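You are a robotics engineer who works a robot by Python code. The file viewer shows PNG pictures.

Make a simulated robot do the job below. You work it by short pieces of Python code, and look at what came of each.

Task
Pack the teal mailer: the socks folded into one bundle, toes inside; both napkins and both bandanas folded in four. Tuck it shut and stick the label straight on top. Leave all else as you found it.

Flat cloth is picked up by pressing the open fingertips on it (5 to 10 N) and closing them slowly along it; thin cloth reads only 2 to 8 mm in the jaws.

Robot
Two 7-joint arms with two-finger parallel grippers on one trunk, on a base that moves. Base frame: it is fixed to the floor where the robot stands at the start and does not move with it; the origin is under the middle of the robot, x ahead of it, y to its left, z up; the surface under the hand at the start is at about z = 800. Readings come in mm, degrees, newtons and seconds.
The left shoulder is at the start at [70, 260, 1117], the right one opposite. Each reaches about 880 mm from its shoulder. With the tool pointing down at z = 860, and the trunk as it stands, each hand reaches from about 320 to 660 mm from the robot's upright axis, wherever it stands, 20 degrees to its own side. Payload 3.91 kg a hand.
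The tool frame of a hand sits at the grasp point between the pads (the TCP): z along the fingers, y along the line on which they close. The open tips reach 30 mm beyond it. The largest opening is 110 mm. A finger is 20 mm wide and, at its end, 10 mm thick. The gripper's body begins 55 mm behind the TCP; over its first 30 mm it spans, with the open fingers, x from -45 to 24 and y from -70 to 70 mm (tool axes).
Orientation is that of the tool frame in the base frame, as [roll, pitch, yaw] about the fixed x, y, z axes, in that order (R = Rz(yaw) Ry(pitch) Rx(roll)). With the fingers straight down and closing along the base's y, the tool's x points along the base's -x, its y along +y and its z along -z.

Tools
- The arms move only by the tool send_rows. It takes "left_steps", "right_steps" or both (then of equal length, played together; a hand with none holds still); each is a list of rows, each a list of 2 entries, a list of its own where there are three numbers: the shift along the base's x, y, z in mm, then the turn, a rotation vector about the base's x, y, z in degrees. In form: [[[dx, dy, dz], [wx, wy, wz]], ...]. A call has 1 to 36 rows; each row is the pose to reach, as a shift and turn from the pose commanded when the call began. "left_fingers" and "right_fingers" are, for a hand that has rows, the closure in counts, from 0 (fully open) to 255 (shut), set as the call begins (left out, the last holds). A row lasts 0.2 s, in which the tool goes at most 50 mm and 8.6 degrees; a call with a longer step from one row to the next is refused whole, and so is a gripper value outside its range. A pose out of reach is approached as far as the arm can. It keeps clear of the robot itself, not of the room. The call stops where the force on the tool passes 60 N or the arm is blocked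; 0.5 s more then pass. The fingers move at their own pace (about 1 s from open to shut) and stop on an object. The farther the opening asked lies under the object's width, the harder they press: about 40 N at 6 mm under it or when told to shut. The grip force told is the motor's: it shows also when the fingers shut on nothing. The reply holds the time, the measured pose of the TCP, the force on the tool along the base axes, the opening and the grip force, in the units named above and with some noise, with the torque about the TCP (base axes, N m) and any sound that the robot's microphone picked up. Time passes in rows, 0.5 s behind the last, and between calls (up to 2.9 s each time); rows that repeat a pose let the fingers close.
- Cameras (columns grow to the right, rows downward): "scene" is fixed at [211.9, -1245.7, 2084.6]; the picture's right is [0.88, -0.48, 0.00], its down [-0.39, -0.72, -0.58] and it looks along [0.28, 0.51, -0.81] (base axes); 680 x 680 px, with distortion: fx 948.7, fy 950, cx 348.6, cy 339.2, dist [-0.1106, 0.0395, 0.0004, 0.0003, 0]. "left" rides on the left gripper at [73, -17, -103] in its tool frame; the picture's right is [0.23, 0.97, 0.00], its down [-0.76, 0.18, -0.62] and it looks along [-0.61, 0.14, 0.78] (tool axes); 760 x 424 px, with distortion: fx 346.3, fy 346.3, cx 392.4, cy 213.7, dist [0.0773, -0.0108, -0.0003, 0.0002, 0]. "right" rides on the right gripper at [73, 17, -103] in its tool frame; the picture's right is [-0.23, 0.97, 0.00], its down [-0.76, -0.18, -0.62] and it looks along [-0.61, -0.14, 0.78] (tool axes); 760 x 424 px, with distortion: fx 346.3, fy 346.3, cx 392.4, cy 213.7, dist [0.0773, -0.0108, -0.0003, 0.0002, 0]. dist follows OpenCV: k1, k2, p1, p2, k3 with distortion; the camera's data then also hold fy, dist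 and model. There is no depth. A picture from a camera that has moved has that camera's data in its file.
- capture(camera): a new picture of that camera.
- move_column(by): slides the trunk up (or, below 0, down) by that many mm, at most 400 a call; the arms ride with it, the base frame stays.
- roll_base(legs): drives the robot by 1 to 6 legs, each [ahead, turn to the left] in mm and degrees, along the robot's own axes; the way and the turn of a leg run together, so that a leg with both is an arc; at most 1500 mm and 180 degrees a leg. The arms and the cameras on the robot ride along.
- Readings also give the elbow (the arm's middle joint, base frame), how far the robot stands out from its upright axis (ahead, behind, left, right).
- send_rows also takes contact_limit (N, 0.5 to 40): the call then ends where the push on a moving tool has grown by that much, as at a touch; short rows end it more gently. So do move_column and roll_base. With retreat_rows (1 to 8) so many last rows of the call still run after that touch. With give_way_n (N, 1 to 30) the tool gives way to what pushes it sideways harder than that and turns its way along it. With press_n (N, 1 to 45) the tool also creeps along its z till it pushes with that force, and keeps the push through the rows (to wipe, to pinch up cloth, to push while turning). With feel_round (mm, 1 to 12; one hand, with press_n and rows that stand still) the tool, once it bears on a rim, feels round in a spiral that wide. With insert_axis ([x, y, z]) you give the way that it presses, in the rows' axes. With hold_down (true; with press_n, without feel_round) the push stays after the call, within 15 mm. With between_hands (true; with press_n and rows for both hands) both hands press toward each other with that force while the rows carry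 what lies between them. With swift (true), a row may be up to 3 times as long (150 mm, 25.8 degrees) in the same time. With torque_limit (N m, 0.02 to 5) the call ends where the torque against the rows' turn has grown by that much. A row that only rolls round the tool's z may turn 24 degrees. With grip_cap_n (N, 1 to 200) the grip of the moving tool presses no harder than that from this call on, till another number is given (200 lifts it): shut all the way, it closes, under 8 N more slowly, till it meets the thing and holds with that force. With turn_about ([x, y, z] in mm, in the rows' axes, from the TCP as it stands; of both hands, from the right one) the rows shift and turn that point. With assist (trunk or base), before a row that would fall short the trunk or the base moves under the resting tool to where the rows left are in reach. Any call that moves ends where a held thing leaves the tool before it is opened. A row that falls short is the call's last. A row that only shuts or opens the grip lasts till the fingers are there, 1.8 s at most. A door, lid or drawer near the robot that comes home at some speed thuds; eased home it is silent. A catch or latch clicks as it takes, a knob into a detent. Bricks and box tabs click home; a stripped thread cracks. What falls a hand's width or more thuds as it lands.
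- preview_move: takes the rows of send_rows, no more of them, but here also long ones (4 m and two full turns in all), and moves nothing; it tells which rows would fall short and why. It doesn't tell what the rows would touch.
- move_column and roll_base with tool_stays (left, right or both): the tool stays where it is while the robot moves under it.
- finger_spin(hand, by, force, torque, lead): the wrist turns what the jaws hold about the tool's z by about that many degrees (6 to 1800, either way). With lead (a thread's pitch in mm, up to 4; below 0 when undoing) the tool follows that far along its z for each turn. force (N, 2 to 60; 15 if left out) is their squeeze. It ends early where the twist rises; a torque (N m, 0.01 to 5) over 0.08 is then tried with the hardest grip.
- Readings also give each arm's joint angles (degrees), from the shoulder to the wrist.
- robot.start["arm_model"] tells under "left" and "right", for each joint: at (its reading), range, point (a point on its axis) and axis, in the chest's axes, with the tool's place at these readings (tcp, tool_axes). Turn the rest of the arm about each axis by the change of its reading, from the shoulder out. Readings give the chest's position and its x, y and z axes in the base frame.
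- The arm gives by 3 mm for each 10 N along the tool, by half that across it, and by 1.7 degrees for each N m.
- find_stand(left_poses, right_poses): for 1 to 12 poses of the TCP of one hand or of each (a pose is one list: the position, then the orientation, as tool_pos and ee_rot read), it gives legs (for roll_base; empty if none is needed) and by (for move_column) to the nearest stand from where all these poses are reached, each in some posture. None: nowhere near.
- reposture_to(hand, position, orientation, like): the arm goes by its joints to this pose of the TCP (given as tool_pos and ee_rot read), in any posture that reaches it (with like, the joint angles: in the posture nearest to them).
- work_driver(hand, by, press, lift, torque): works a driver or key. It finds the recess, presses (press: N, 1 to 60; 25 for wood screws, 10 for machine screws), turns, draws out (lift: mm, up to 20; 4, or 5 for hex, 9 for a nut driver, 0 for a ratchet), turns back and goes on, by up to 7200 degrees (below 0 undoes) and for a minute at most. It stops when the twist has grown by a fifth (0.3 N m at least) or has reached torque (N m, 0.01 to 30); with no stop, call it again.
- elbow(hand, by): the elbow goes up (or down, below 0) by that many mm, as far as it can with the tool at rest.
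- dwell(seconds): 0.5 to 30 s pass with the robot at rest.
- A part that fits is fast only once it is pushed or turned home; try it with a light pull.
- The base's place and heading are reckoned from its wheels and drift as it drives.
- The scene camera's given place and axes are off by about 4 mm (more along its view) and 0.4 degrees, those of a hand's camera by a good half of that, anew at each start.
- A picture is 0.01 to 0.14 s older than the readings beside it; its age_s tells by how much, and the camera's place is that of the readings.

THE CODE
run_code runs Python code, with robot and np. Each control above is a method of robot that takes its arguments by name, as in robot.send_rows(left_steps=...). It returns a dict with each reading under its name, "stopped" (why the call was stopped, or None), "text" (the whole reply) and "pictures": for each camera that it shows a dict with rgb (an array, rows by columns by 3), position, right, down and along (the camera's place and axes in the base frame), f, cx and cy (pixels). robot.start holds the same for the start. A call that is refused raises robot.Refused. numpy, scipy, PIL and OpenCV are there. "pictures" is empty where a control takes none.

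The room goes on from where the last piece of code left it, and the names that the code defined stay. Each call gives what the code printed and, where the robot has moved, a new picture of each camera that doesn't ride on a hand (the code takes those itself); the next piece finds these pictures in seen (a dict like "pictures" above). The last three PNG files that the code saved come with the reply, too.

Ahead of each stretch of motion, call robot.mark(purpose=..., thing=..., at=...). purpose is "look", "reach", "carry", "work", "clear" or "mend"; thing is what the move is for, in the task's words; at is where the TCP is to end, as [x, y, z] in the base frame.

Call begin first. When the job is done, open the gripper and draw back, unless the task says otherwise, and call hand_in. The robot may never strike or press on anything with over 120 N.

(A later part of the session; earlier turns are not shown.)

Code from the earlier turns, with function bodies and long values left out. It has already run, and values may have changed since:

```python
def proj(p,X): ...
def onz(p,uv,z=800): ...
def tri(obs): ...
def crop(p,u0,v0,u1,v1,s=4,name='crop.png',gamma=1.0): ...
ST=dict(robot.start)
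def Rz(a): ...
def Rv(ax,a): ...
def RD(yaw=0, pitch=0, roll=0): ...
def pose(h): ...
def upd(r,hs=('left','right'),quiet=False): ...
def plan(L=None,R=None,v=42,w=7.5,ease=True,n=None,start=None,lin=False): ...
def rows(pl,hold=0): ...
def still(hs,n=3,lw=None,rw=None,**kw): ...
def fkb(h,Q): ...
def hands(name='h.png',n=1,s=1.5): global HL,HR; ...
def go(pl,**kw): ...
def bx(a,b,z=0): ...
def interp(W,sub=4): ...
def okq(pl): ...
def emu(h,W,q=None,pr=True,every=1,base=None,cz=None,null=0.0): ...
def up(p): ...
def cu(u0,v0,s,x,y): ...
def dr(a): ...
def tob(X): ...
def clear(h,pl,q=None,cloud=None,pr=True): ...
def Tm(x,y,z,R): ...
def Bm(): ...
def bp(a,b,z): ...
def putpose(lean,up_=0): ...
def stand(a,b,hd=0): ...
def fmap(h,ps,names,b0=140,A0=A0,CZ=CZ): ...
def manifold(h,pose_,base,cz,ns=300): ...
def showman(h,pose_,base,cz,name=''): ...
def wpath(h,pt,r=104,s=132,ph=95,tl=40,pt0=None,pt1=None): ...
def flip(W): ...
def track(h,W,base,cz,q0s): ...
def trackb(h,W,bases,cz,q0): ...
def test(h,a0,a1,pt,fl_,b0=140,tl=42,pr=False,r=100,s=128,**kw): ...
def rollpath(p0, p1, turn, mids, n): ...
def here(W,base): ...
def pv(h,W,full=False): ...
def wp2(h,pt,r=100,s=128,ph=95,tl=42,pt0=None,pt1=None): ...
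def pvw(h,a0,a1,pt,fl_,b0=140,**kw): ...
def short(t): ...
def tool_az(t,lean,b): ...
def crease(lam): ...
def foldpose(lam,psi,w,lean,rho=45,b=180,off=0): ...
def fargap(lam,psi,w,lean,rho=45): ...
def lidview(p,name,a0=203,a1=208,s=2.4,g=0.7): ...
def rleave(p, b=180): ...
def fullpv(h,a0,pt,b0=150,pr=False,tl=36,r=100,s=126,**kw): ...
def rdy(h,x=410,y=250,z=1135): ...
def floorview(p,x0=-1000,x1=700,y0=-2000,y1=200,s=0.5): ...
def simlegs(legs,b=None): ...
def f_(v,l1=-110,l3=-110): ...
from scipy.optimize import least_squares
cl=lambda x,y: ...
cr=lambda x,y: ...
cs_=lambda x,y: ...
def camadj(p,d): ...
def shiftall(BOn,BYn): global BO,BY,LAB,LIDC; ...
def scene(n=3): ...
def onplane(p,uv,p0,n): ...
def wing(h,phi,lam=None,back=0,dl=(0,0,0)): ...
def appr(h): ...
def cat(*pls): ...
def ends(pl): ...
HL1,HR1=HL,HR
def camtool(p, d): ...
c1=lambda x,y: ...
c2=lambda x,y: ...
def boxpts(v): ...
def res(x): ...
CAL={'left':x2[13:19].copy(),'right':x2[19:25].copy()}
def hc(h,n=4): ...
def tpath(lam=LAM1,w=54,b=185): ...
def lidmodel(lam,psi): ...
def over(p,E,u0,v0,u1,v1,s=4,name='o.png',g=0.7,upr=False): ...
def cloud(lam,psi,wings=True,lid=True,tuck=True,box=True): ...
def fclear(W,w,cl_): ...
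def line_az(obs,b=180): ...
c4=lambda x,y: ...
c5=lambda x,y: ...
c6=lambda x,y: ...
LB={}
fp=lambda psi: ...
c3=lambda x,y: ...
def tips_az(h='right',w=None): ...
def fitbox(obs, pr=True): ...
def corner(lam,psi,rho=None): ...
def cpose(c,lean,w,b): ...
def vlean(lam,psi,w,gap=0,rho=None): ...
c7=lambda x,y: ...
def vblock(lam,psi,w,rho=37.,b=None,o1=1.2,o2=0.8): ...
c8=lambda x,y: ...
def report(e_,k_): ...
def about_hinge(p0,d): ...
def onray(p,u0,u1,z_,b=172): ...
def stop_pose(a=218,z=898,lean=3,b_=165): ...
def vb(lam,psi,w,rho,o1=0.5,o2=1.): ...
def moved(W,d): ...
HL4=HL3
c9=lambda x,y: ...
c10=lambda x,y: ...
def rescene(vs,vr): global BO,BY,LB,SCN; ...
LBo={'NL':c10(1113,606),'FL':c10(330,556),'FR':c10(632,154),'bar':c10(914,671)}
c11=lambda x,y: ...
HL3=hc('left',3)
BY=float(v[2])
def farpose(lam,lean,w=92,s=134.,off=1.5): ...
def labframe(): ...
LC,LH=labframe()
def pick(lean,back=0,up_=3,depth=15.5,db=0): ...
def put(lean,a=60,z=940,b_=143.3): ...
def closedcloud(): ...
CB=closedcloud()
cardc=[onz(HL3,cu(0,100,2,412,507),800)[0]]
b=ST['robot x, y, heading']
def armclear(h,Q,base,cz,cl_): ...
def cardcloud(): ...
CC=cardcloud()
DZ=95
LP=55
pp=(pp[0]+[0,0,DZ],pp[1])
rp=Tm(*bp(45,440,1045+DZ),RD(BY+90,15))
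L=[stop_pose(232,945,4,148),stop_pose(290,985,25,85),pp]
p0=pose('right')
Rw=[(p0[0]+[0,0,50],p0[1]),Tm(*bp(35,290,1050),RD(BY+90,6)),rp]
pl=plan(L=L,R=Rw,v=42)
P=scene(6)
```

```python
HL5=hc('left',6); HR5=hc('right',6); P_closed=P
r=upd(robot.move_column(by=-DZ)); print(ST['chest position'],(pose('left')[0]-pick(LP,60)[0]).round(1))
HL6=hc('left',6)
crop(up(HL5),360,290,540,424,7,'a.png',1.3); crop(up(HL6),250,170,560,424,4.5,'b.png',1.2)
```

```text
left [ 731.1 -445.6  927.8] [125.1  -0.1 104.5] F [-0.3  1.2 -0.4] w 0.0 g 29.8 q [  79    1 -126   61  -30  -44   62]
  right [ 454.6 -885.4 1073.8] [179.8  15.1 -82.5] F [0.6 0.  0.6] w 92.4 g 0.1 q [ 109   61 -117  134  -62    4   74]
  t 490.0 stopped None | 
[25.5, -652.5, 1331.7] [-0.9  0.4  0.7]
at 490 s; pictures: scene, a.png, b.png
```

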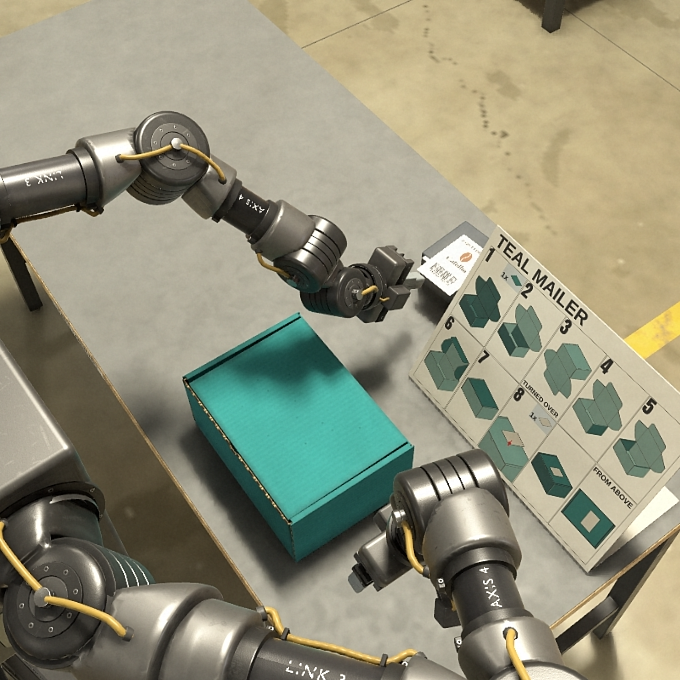

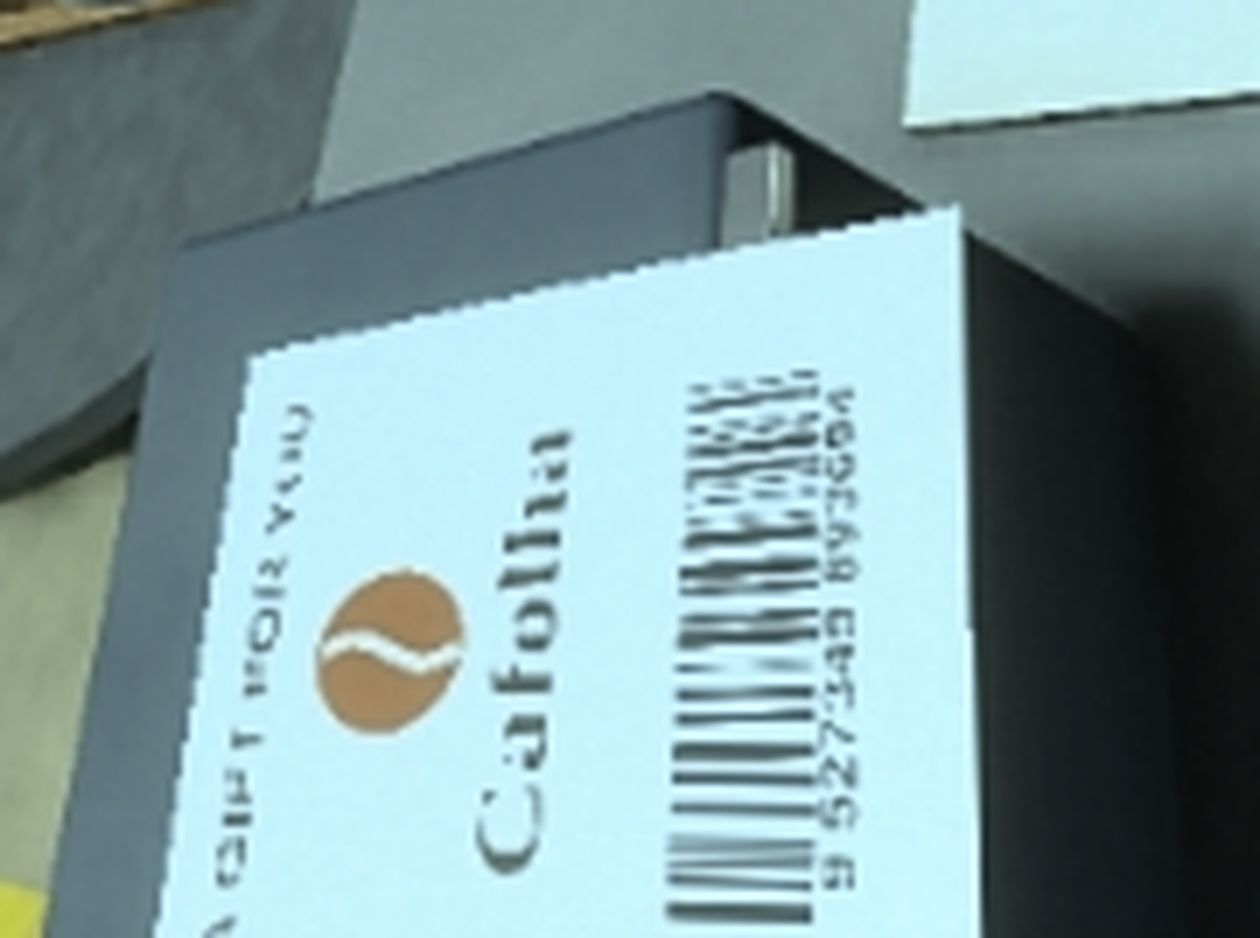

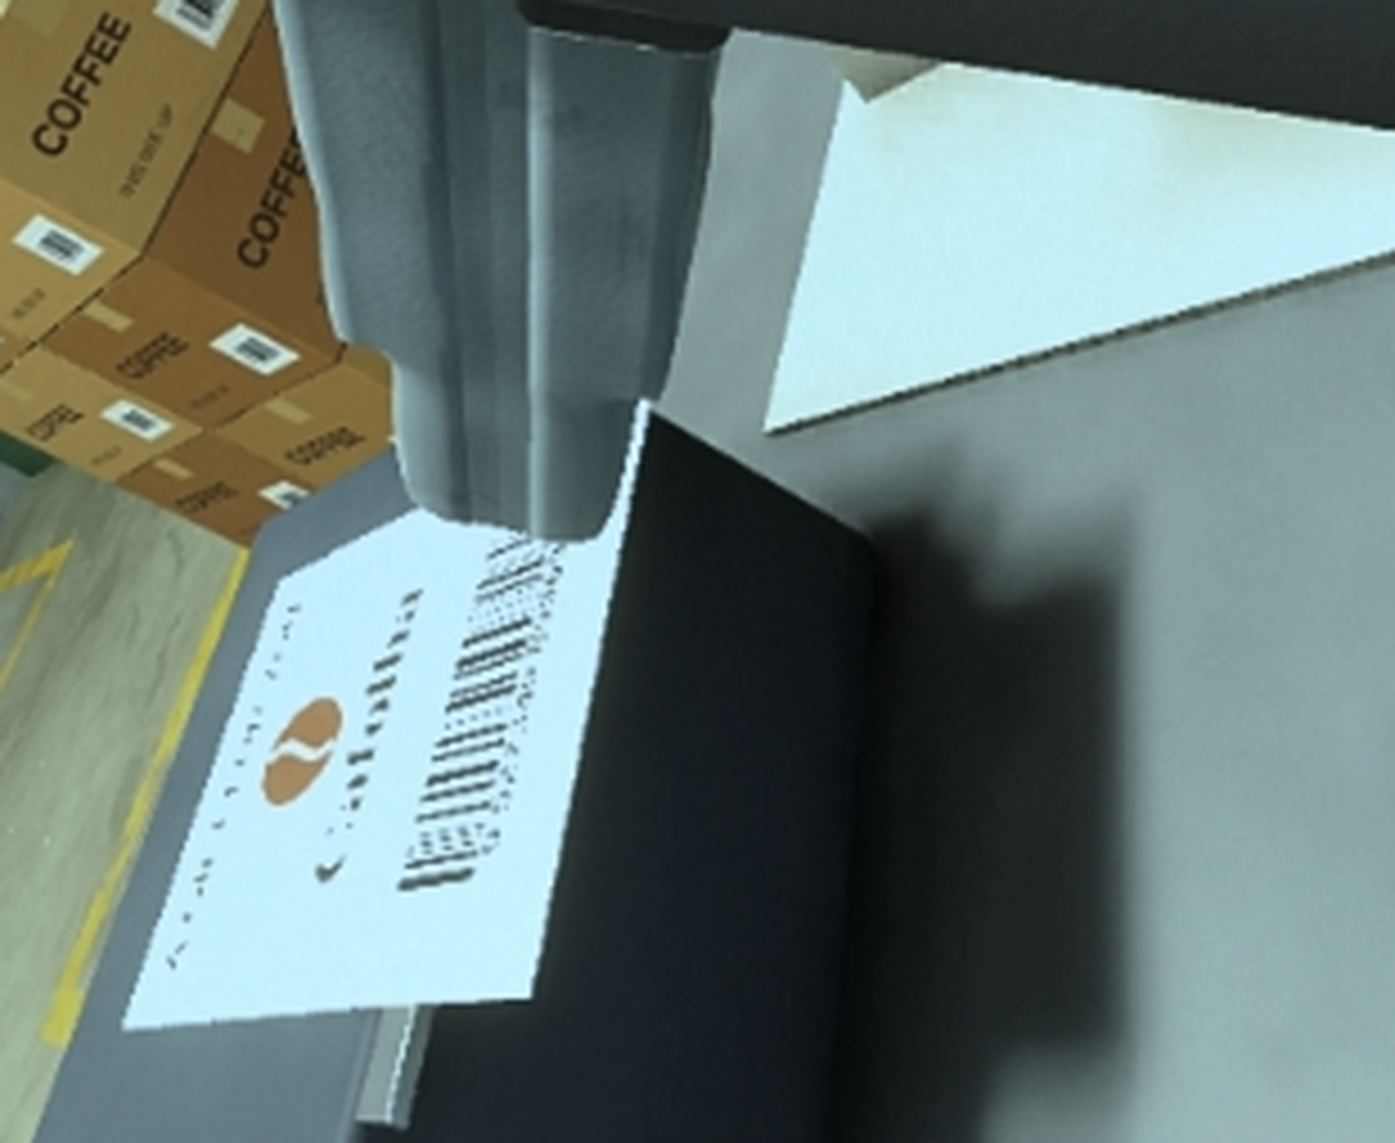

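```python
c12=lambda x,y:cu(360,290,7,x,y); c13=lambda x,y:cu(250,170,4.5,x,y)
O={'NL':[(HL4,LBo['NL']),(HL6,c13(531,997))],'FL':[(HL4,LBo['FL']),(HL6,c13(121,1030))],'FR':[(HL4,LBo['FR']),(HL5,c12(249,357)),(HL6,c13(281,581))],'NR':[(HL5,c12(960,204)),(HL6,c13(651,396))],'bar':[(HL4,LBo['bar']),(HL6,c13(403,1125))]}
for k,o in O.items():
    X,e=tri(o); print(k,tob(LB[k]).round(1),tob(X).round(1),e); LB[k]=X
print(np.linalg.norm(LB['NL']-LB['NR']),np.linalg.norm(LB['NL']-LB['FL']),np.linalg.norm(LB['FR']-LB['FL']),np.linalg.norm(LB['FR']-LB['NR']))
LC,LH=labframe(); print(tob(LC).round(1),LH,'bar at',(LB['bar']-LC)@np.r_[dr(LH),0])
print(short(pv('left',[pick(LP,30),pick(LP)])))
```

```text
NL [430.8   3.7 872.5] [429.4   3.4 875. ] [array([-0.1,  0.8]), array([-0.5, -1.7])]
FL [545.2  -9.8 872.5] [543.6 -10.  874.2] [array([-0.2,  0.5]), array([-0.1, -0.7])]
FR [554.9  65.7 872.5] [555.   64.9 874.1] [array([1.3, 0.5]), array([-2.2, -0.4]), array([0.8, 0.3])]
NR [440.5  79.2 872.5] [448.7  81.4 869.6] [array([-0.1,  0.2]), array([ 0.1, -0.3])]
bar [452.2 -10.8 872.5] [452.7 -10.2 872.4] [array([-0.1,  0.6]), array([-0.4, -1.2])]
80.54478611741207 115.01866003545675 75.79393061624069 107.68688347009615
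[439.   42.4 872.3] 16.755447338497806 bar at 21.914799642070765
OK
at 490 s; pictures: scene
```

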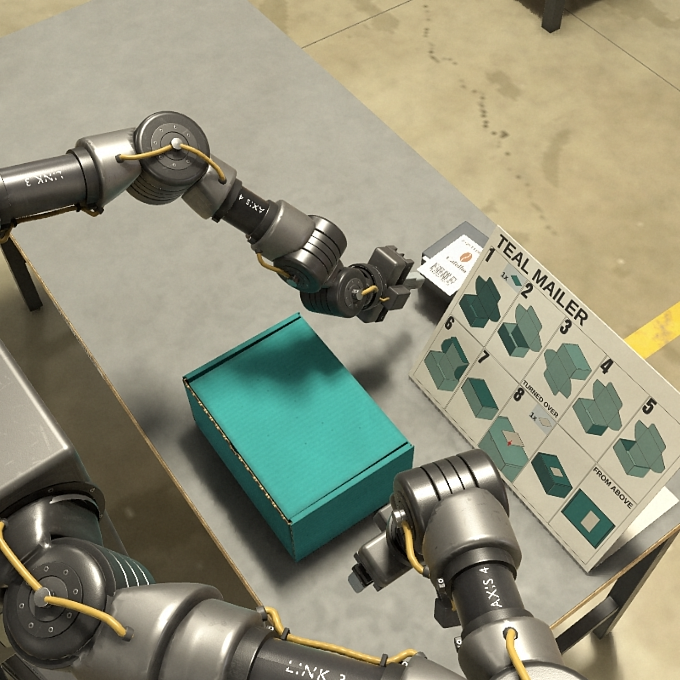

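```python
def rect(v,L_=114.5,W_=76):
    c=np.array(v[:3]); u=np.r_[dr(v[3]),0]; w=np.r_[dr(v[3]-90),0]; return {'NL':c-w*W_/2,'NR':c+w*W_/2,'FL':c-w*W_/2+u*L_,'FR':c+w*W_/2+u*L_}
def rs(v): Q=rect(v); return np.concatenate([proj(p,Q[k])[0]-uv for k in Q for p,uv in O[k]])
s_=least_squares(rs,[*LC,14.5],loss='soft_l1'); print(tob(s_.x[:3]).round(1),s_.x[3],rs(s_.x).round(1))
LB.update(rect(s_.x)); LC,LH=labframe(); print('bar at',(LB['bar']-LC)@np.r_[dr(LH),0])
E=[(LB[a_],LB[b_]) for a_,b_ in (('NL','NR'),('NR','FR'),('FR','FL'),('FL','NL'))]
over(HL6,E,250,170,560,424,4.5,'b.png',1.2,True)
```

```text
[438.9  42.1 872.5] 14.718092129806811 [ 2.6  1.2  0.  -0.2 -3.1  0.1 -0.4  1.3  2.2  0.5 -0.4 -0.5  1.8  0.3 -2.3 -0.3  0.  -0. ]
bar at 20.24319746043529
at 490 s; pictures: b.png
```

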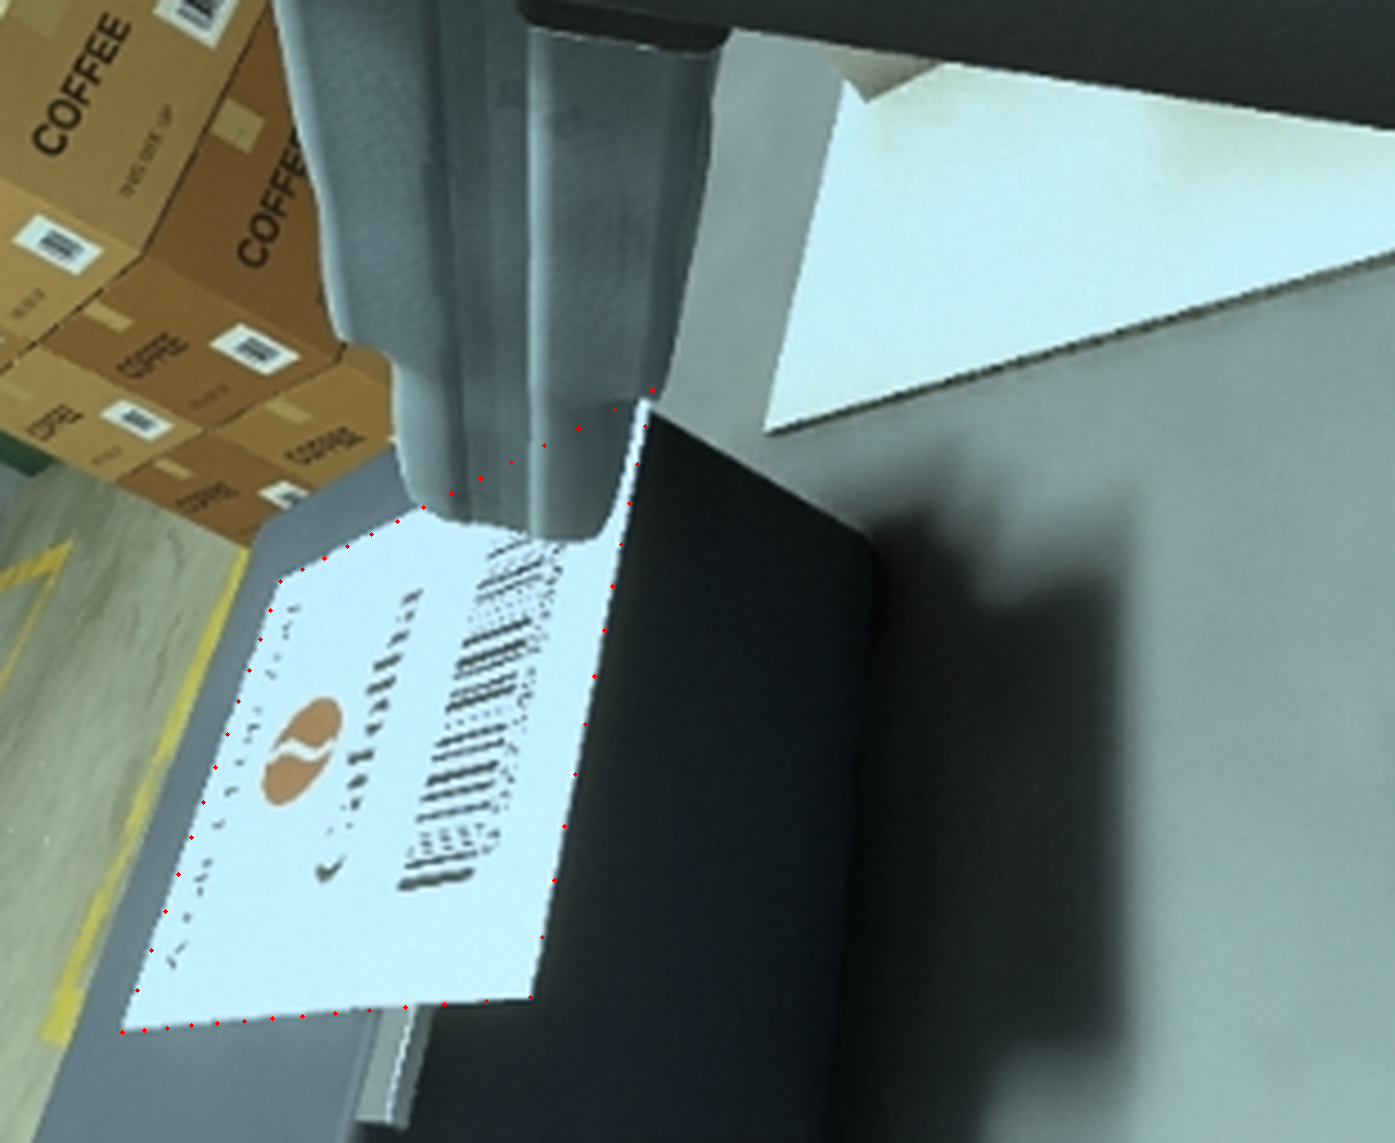

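```python
pl=plan(L=[pick(LP,0,3,14)],v=11); print(len(pl['left']),okq(pl))
robot.mark(purpose='reach',thing="the label",at=np.round(pick(LP,0,3,14)[0]).tolist())
r=go(pl,lw=38,grip_cap_n=200)
HL7=hc('left',6); over(HL7,E,230,130,560,424,4,'b.png',1.2,True); P=scene(4); crop(P,380,200,520,330,8,'c.png',1.0)
```

```text
7 OK
  left [ 782.4 -434.   892.2] [125.1  -0.1 104.8] F [-0.5  1.7 -0.6] w 38.0 g 0.1 q [  69   -6 -123   31  -20  -30   46]
  t 492.0 stopped None |
at 492 s; pictures: scene, b.png, c.png
```

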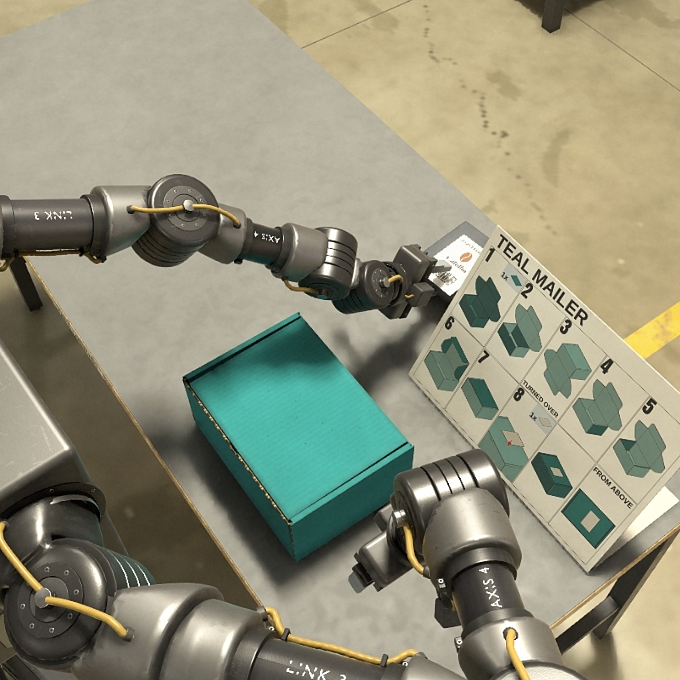

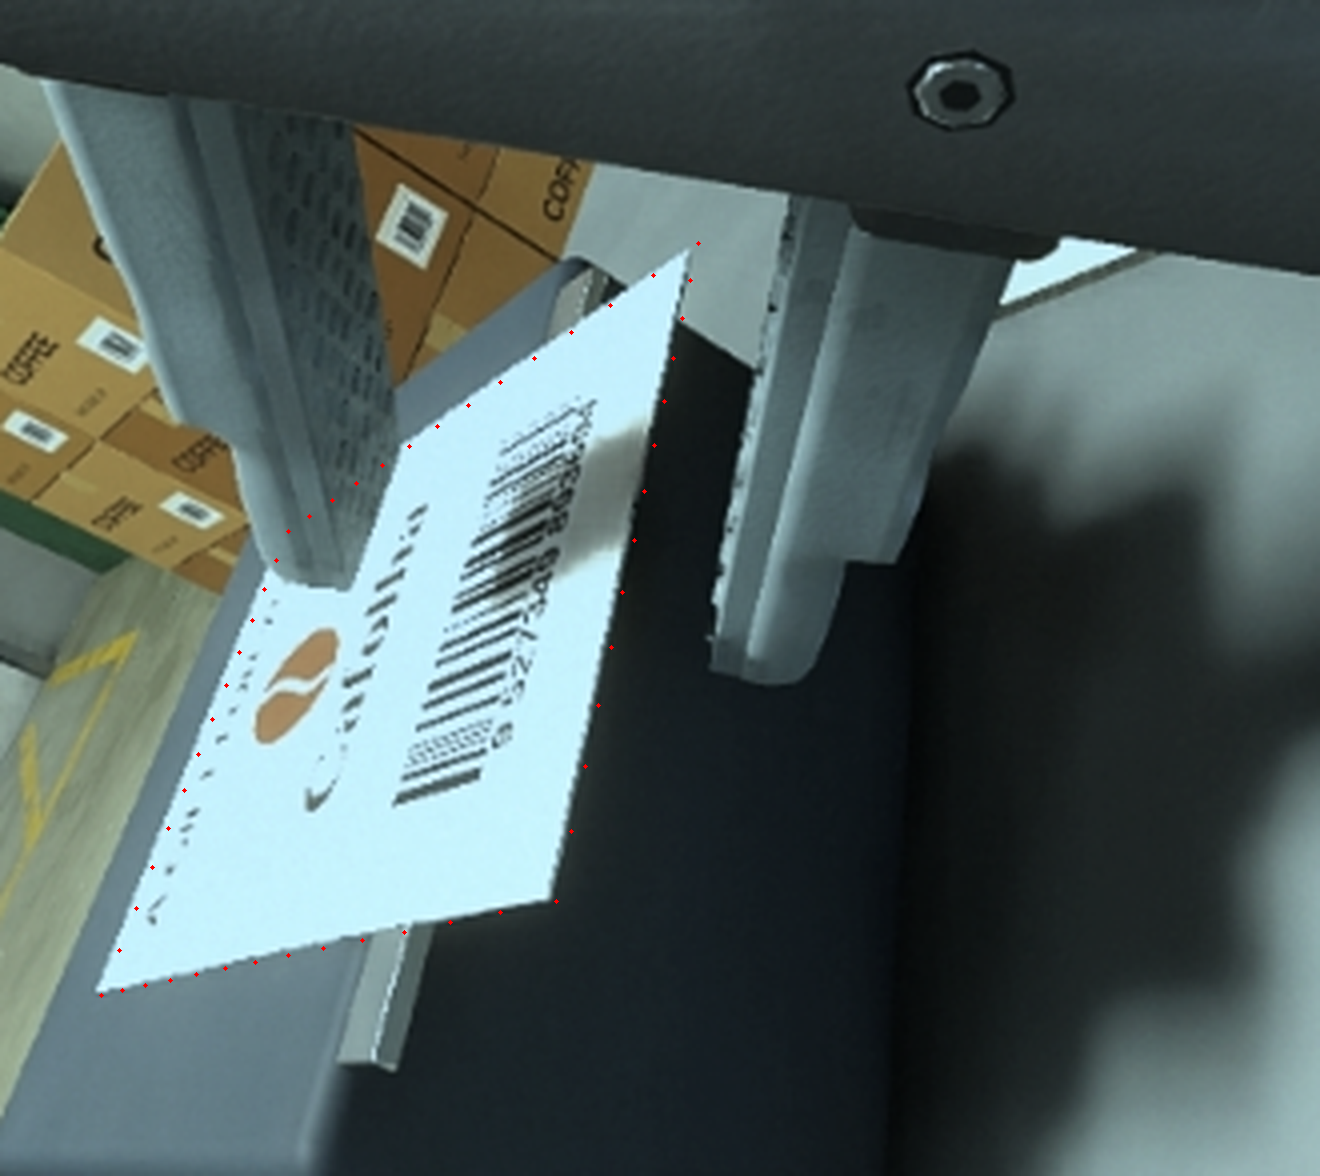

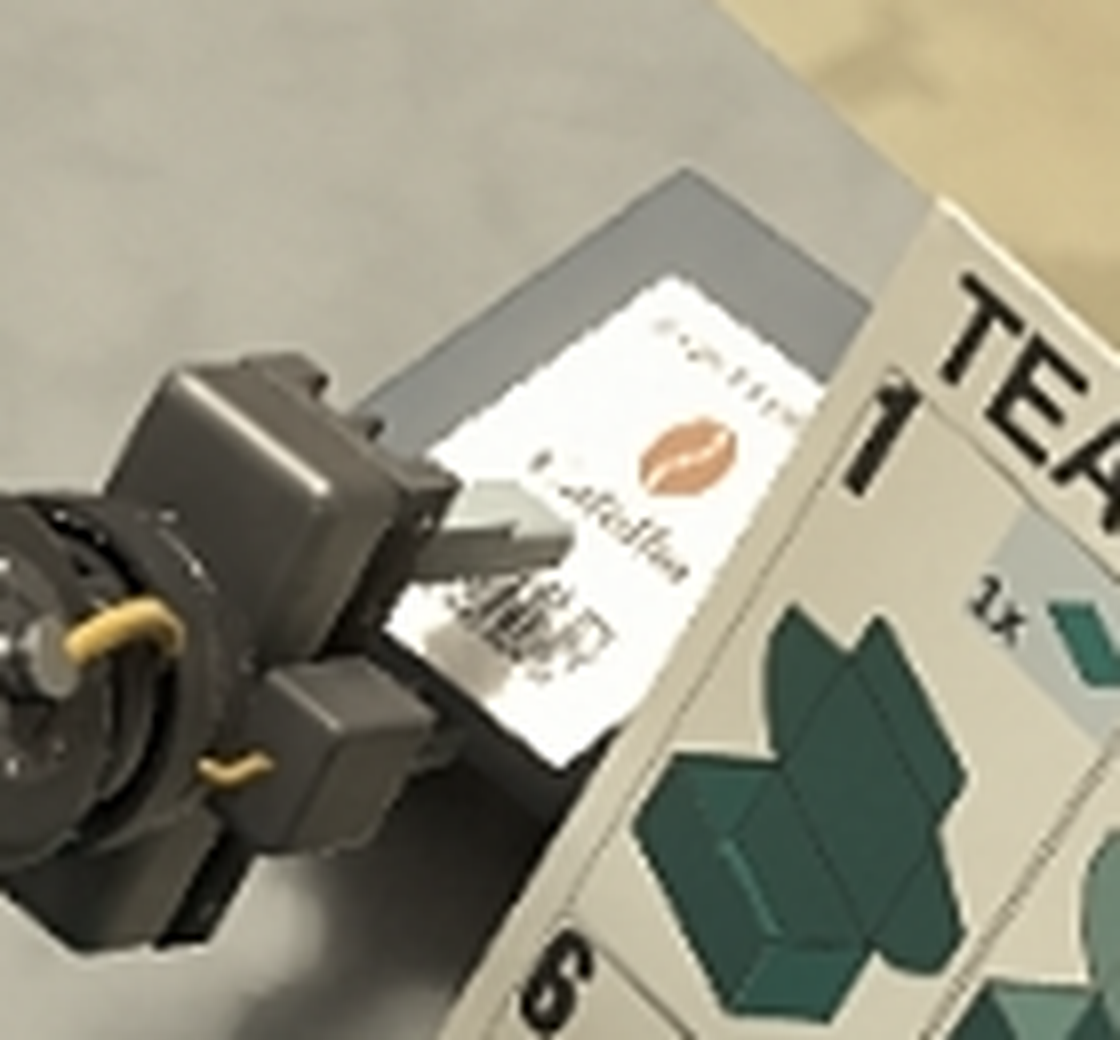

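```python
c14=lambda x,y:cu(230,130,4,x,y)
O['NL'].append((HL7,c14(551,899))); O['NR']=[O['NR'][0],(HL7,c14(689,249))]; O['FL'].append((HL7,c14(96,992)))
def rs(v): Q=rect(v,v[4],v[5]); return np.concatenate([proj(p,Q[k])[0]-uv for k in Q for p,uv in O[k]])
s_=least_squares(rs,[*LC,14.5,114.5,76],loss='soft_l1'); print(tob(s_.x[:3]).round(1),s_.x[3:],rs(s_.x).round(1))
print(tob(tri(O['NL'][1:])[0]).round(1),tob(tri(O['NR'])[0]).round(1))
LB.update(rect(s_.x,*s_.x[4:])); LC,LH=labframe(); p,R=pose('left'); d=p+30*R[:,2]-LC
print('tips: along %.1f across %.1f up %.1f'%(d[:2]@dr(LH),d[:2]@dr(LH-90),d[2]),'bar',(onz(HL7,c14(392,1066),LC[2]-1)[0]-LC)[:2]@dr(LH))
```

```text
[438.9  41.7 873.3] [ 14.9 112.2  75.3] [ 2.9  1.6  1.3  0.3  0.5  0.1 -2.1 -0.4 -0.8  1.1  0.7  0.5 -0.5 -0.5 -1.2 -0.6  0.8  0.  -2.9 -0.7  0.  -0.1]
[432.4   4.2 873.9] [446.1  80.  872.4]
tips: along 15.0 across 0.4 up 1.6 bar 22.028761922783254
at 492 s; pictures: none, as the robot has not moved
```

```python
r=still(('left',),2,lw=0,grip_cap_n=25)
HL8=hc('left',4); crop(up(HL8),230,130,560,424,4,'b.png',1.2)
```

```text
left [ 784.2 -434.2  901.7] [123.   0. 105.] F [ 0.6  2.3 18.2] w 1.0 g 29.9 q [  70   -6 -123   32  -19  -32   46]
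  t 494.0 stopped None |
at 494 s; pictures: scene, b.png
```

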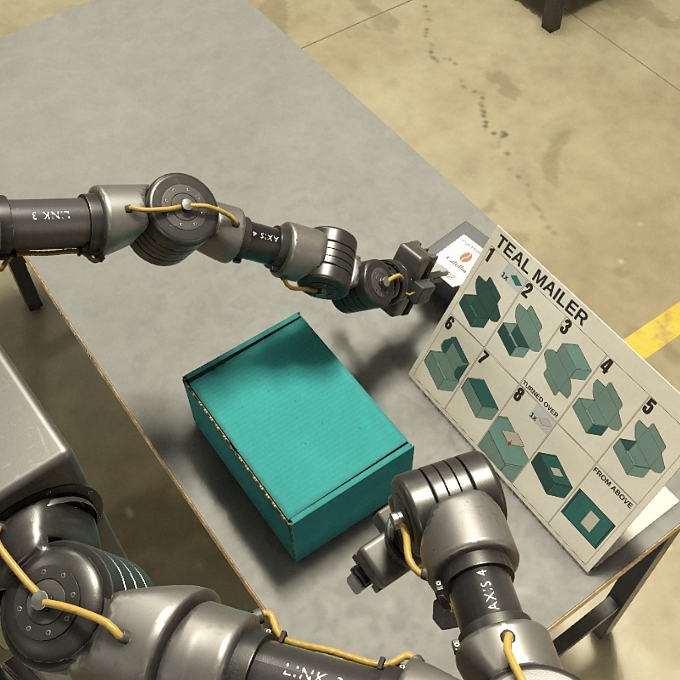

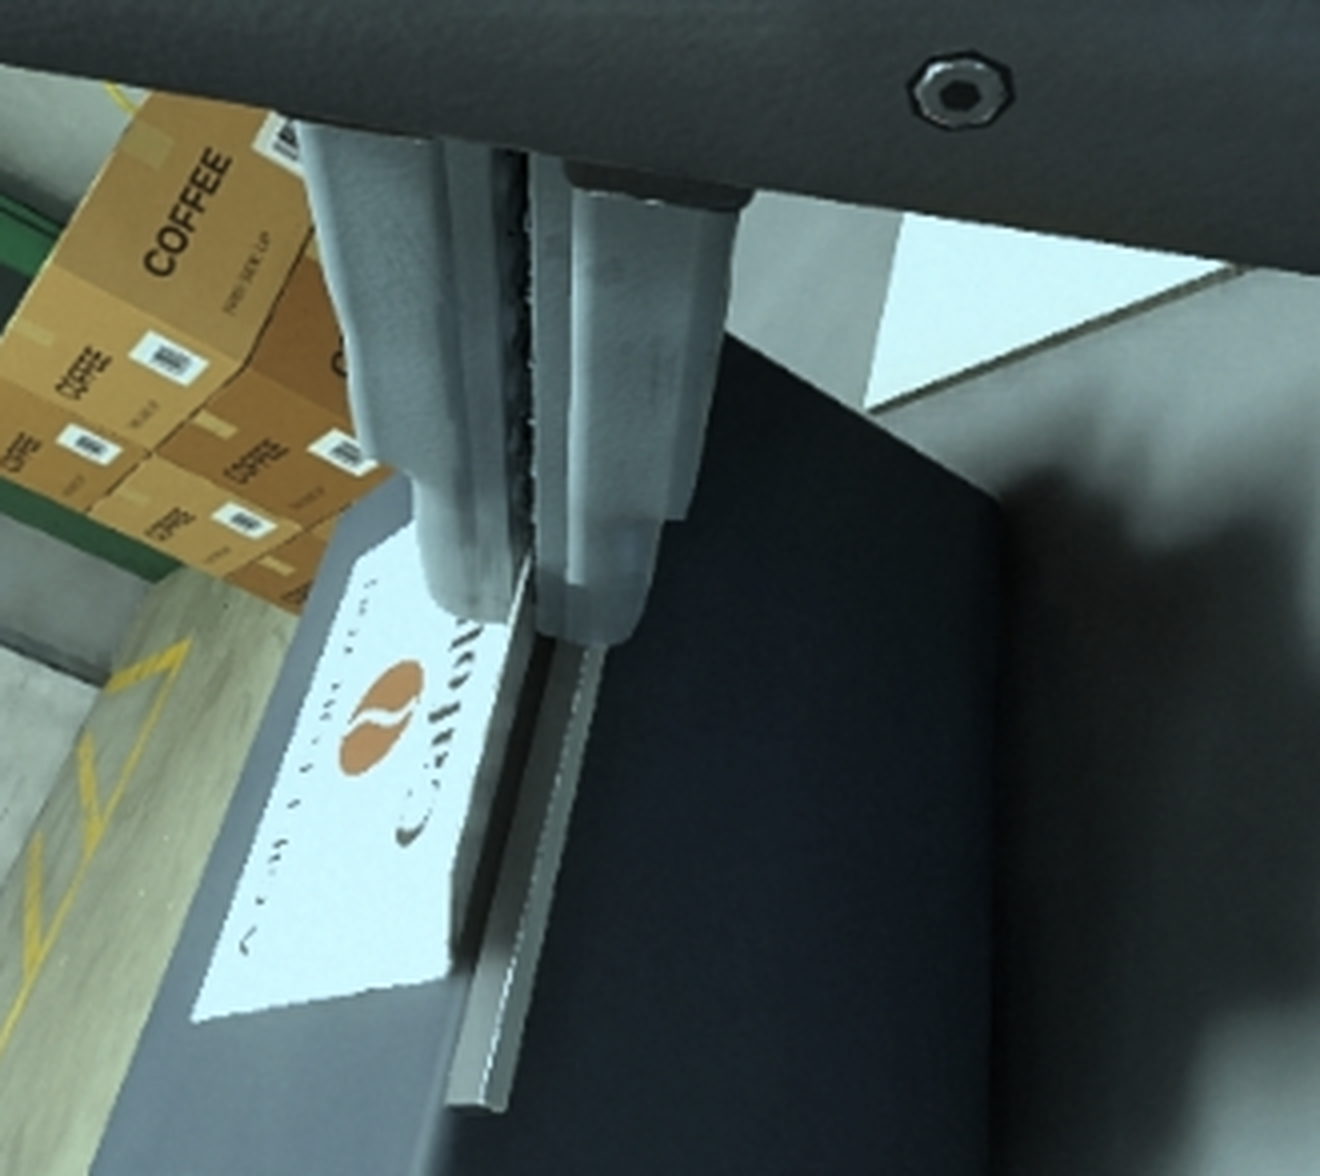

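```python
u_=np.r_[dr(LH),0]
steps=[[(u_*a_+[0,0,z_]).round(2).tolist(),[0,0,0]] for a_,z_ in ((1,8),(2,16),(3,24),(4,32))]
robot.mark(purpose='work',thing="the label: peel it off the dispenser",at=np.round(pose('left')[0]+[0,0,70]).tolist())
r=upd(robot.send_rows(left_steps=steps),('left',))
HL8=hc('left',4); crop(up(HL8),230,130,560,424,4,'b.png',1.2); P=scene(4); crop(P,380,200,520,330,8,'c.png',1.0)
```

```text
left [ 785.6 -433.9  923.5] [125.1   0.1 105. ] F [-0.8  1.1 -0.5] w 0.3 g 39.4 q [  74   -4 -120   39  -24  -33   47]
  t 495.4 stopped None |
at 495 s; pictures: scene, b.png, c.png
```

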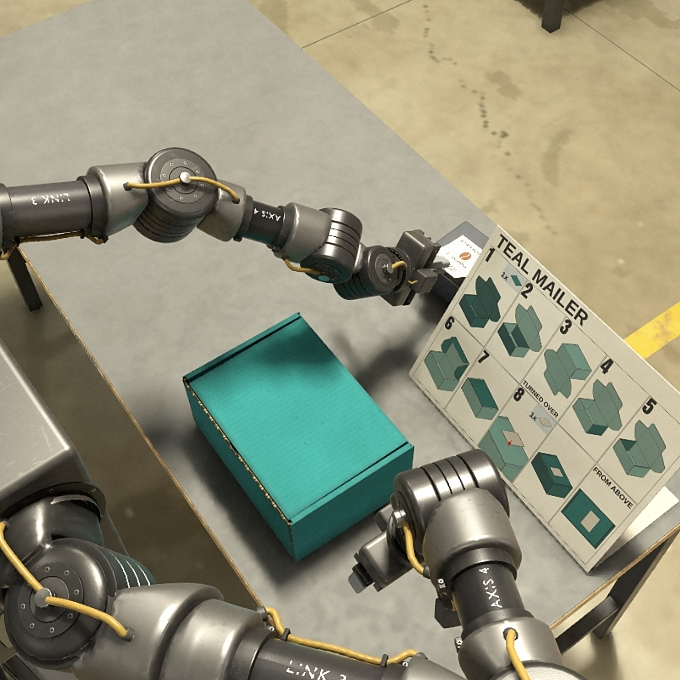

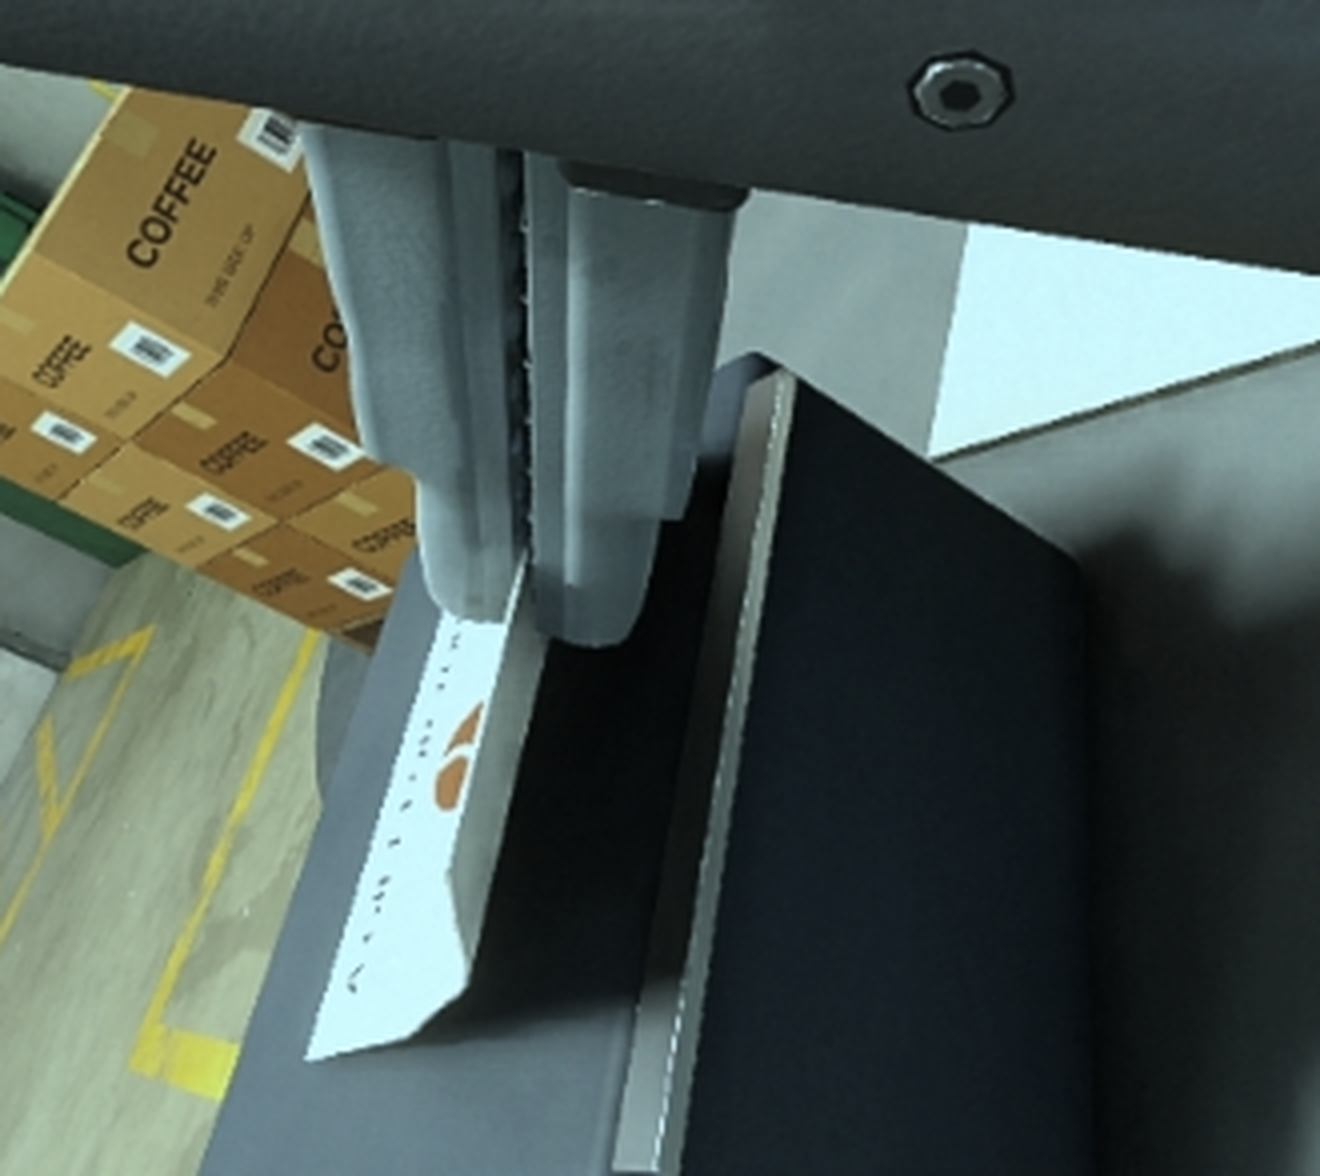

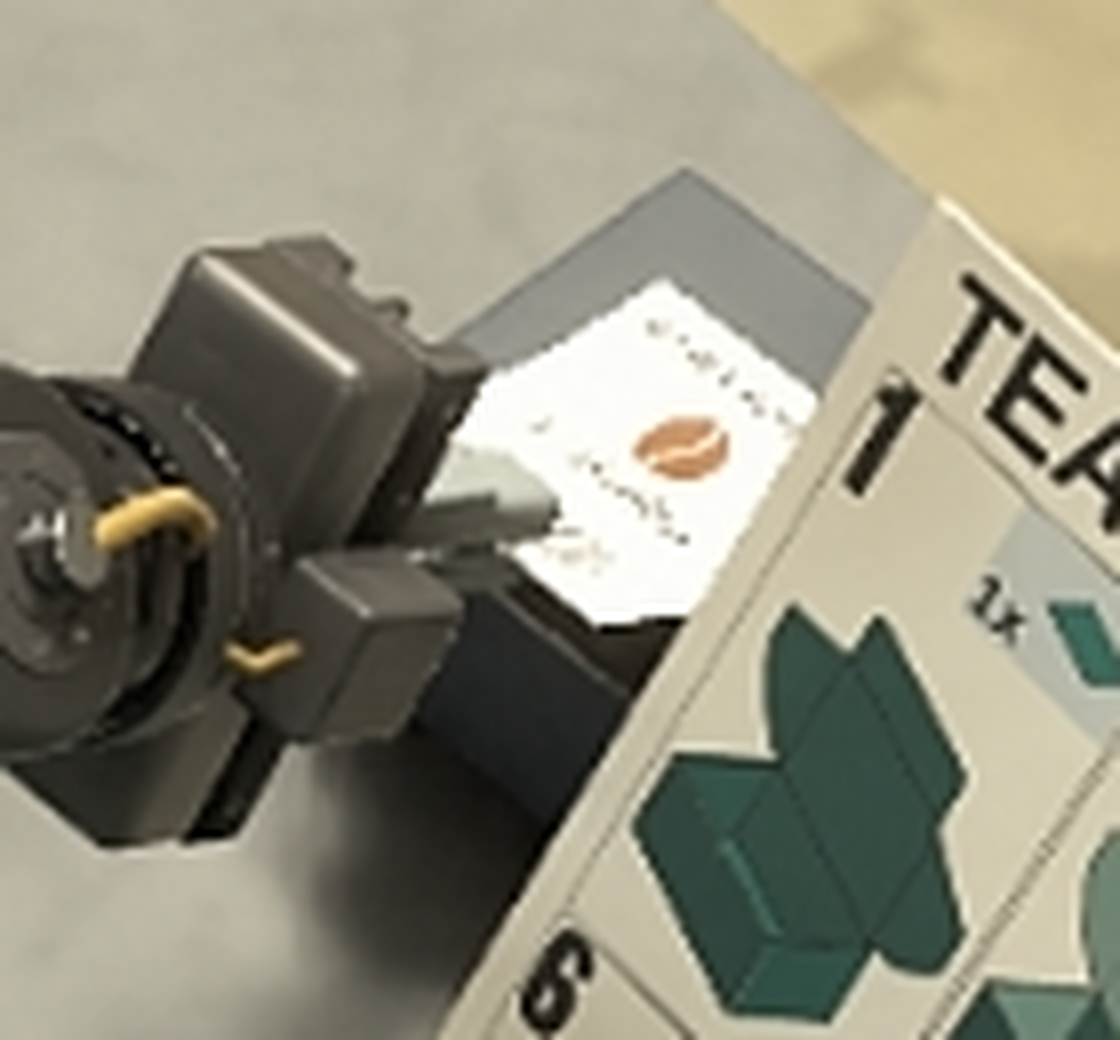

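```python
b=ST['robot x, y, heading']; p0=pose('left')
lift=Tm(*bp(385,45,1010),Rv(Rz(BY+3)[:,1],-66)@RD(BY+3-90))
def rpress(a,b_=143.3,z=930,lean=15,pt=30): return Tm(*bp(a,b_,z),Rv(Bm()[:,1],-lean)@RD(BY+90,pt))
for d,tn_ in ((200,0),(230,0),(260,0),(250,8),(280,8),(280,14)):
    nb=simlegs([[-d,tn_]])[-1]; o=[]
    for L_ in (62,70):
        Lw=[lift]+here([put(L_,75,1000),put(L_),put(L_),put(L_),put(L_,20,955)],nb)
        Rw=[pose('right')]+here([rpress(100,300,1010),rpress(140,200,980),rpress(145),rpress(90),rpress(60)],nb)
        t_=robot.preview_move(**rows({'left':Lw,'right':Rw}))['text']
        El=emu('left',interp([p0]+Lw,6),pr=False); Er=emu('right',interp([pose('right')]+Rw,6),pr=False)
        o.append('L%d %s q5 %.0f q6 %.0f | R e%.0f q4 %.0f'%(L_,'OK' if 'every row' in t_ else t_[:90],El[:,4].min(),El[:,5].min(),Er[:,7].max(),Er[:,3].min()))
    print(d,tn_,' || '.join(o))
```

```text
200 0 L62 OK q5 -57 q6 -90 | R e0 q4 56 || L70 OK q5 -38 q6 -94 | R e0 q4 56
230 0 L62 OK q5 -49 q6 -83 | R e0 q4 41 || L70 OK q5 -34 q6 -88 | R e0 q4 41
260 0 L62 OK q5 -42 q6 -76 | R e0 q4 14 || L70 OK q5 -29 q6 -82 | R e0 q4 14
250 8 L62 OK q5 -36 q6 -71 | R e0 q4 50 || L70 OK q5 -27 q6 -78 | R e0 q4 50
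280 8 L62 OK q5 -31 q6 -66 | R e0 q4 31 || L70 OK q5 -27 q6 -72 | R e0 q4 31
280 14 L62 OK q5 -28 q6 -62 | R e0 q4 48 || L70 OK q5 -27 q6 -67 | R e0 q4 48
at 495 s; pictures: scene
```

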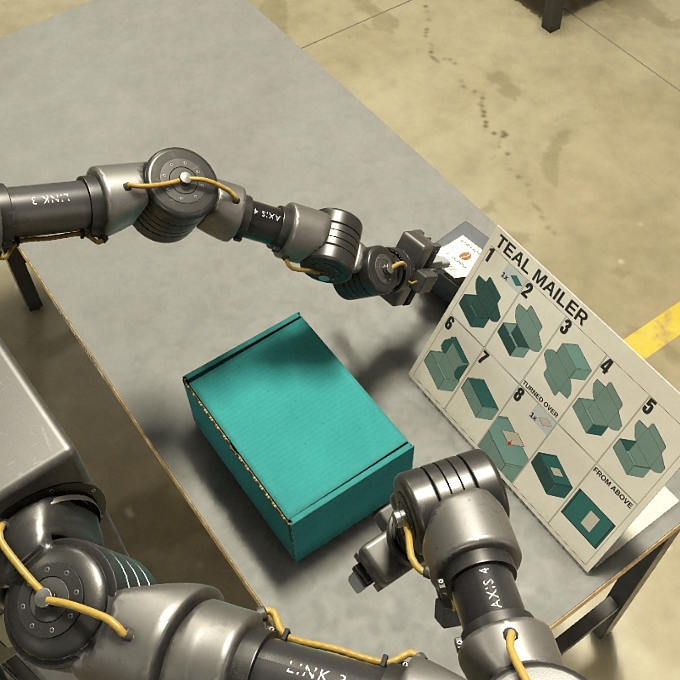

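```python
hd=BY-5
lift=Tm(*bp(375,45,1025),Rv(Rz(hd)[:,1],-66)@RD(hd-90))
mid=(p0[0]+[0,0,50]-u_*10,Rv(Rz(LH-3)[:,1],-59)@RD(LH-3-90))
pl=plan(L=[mid,lift],v=30); print(len(pl['left']),okq(pl)); clear('left',pl,cloud=np.r_[CB,CC])
robot.mark(purpose='carry',thing="the label",at=np.round(put(66)[0]).tolist())
r=go(pl)
hands(n=3); P=scene(4); crop(P,330,150,520,330,6,'c.png',1.0)
```

```text
7 OK
left clear fore,wrist,neck,body,cam [ 77.  52.  50.  33. 107.] err 0.0
  left [ 701.8 -443.1 1037. ] [114.   -0.3  92.3] F [-0.3  1.  -0.3] w 0.0 g 40.2 q [  92   14 -129   90  -14  -58   48]
  t 497.3 stopped None |
at 497 s; pictures: scene, h.png, c.png
```

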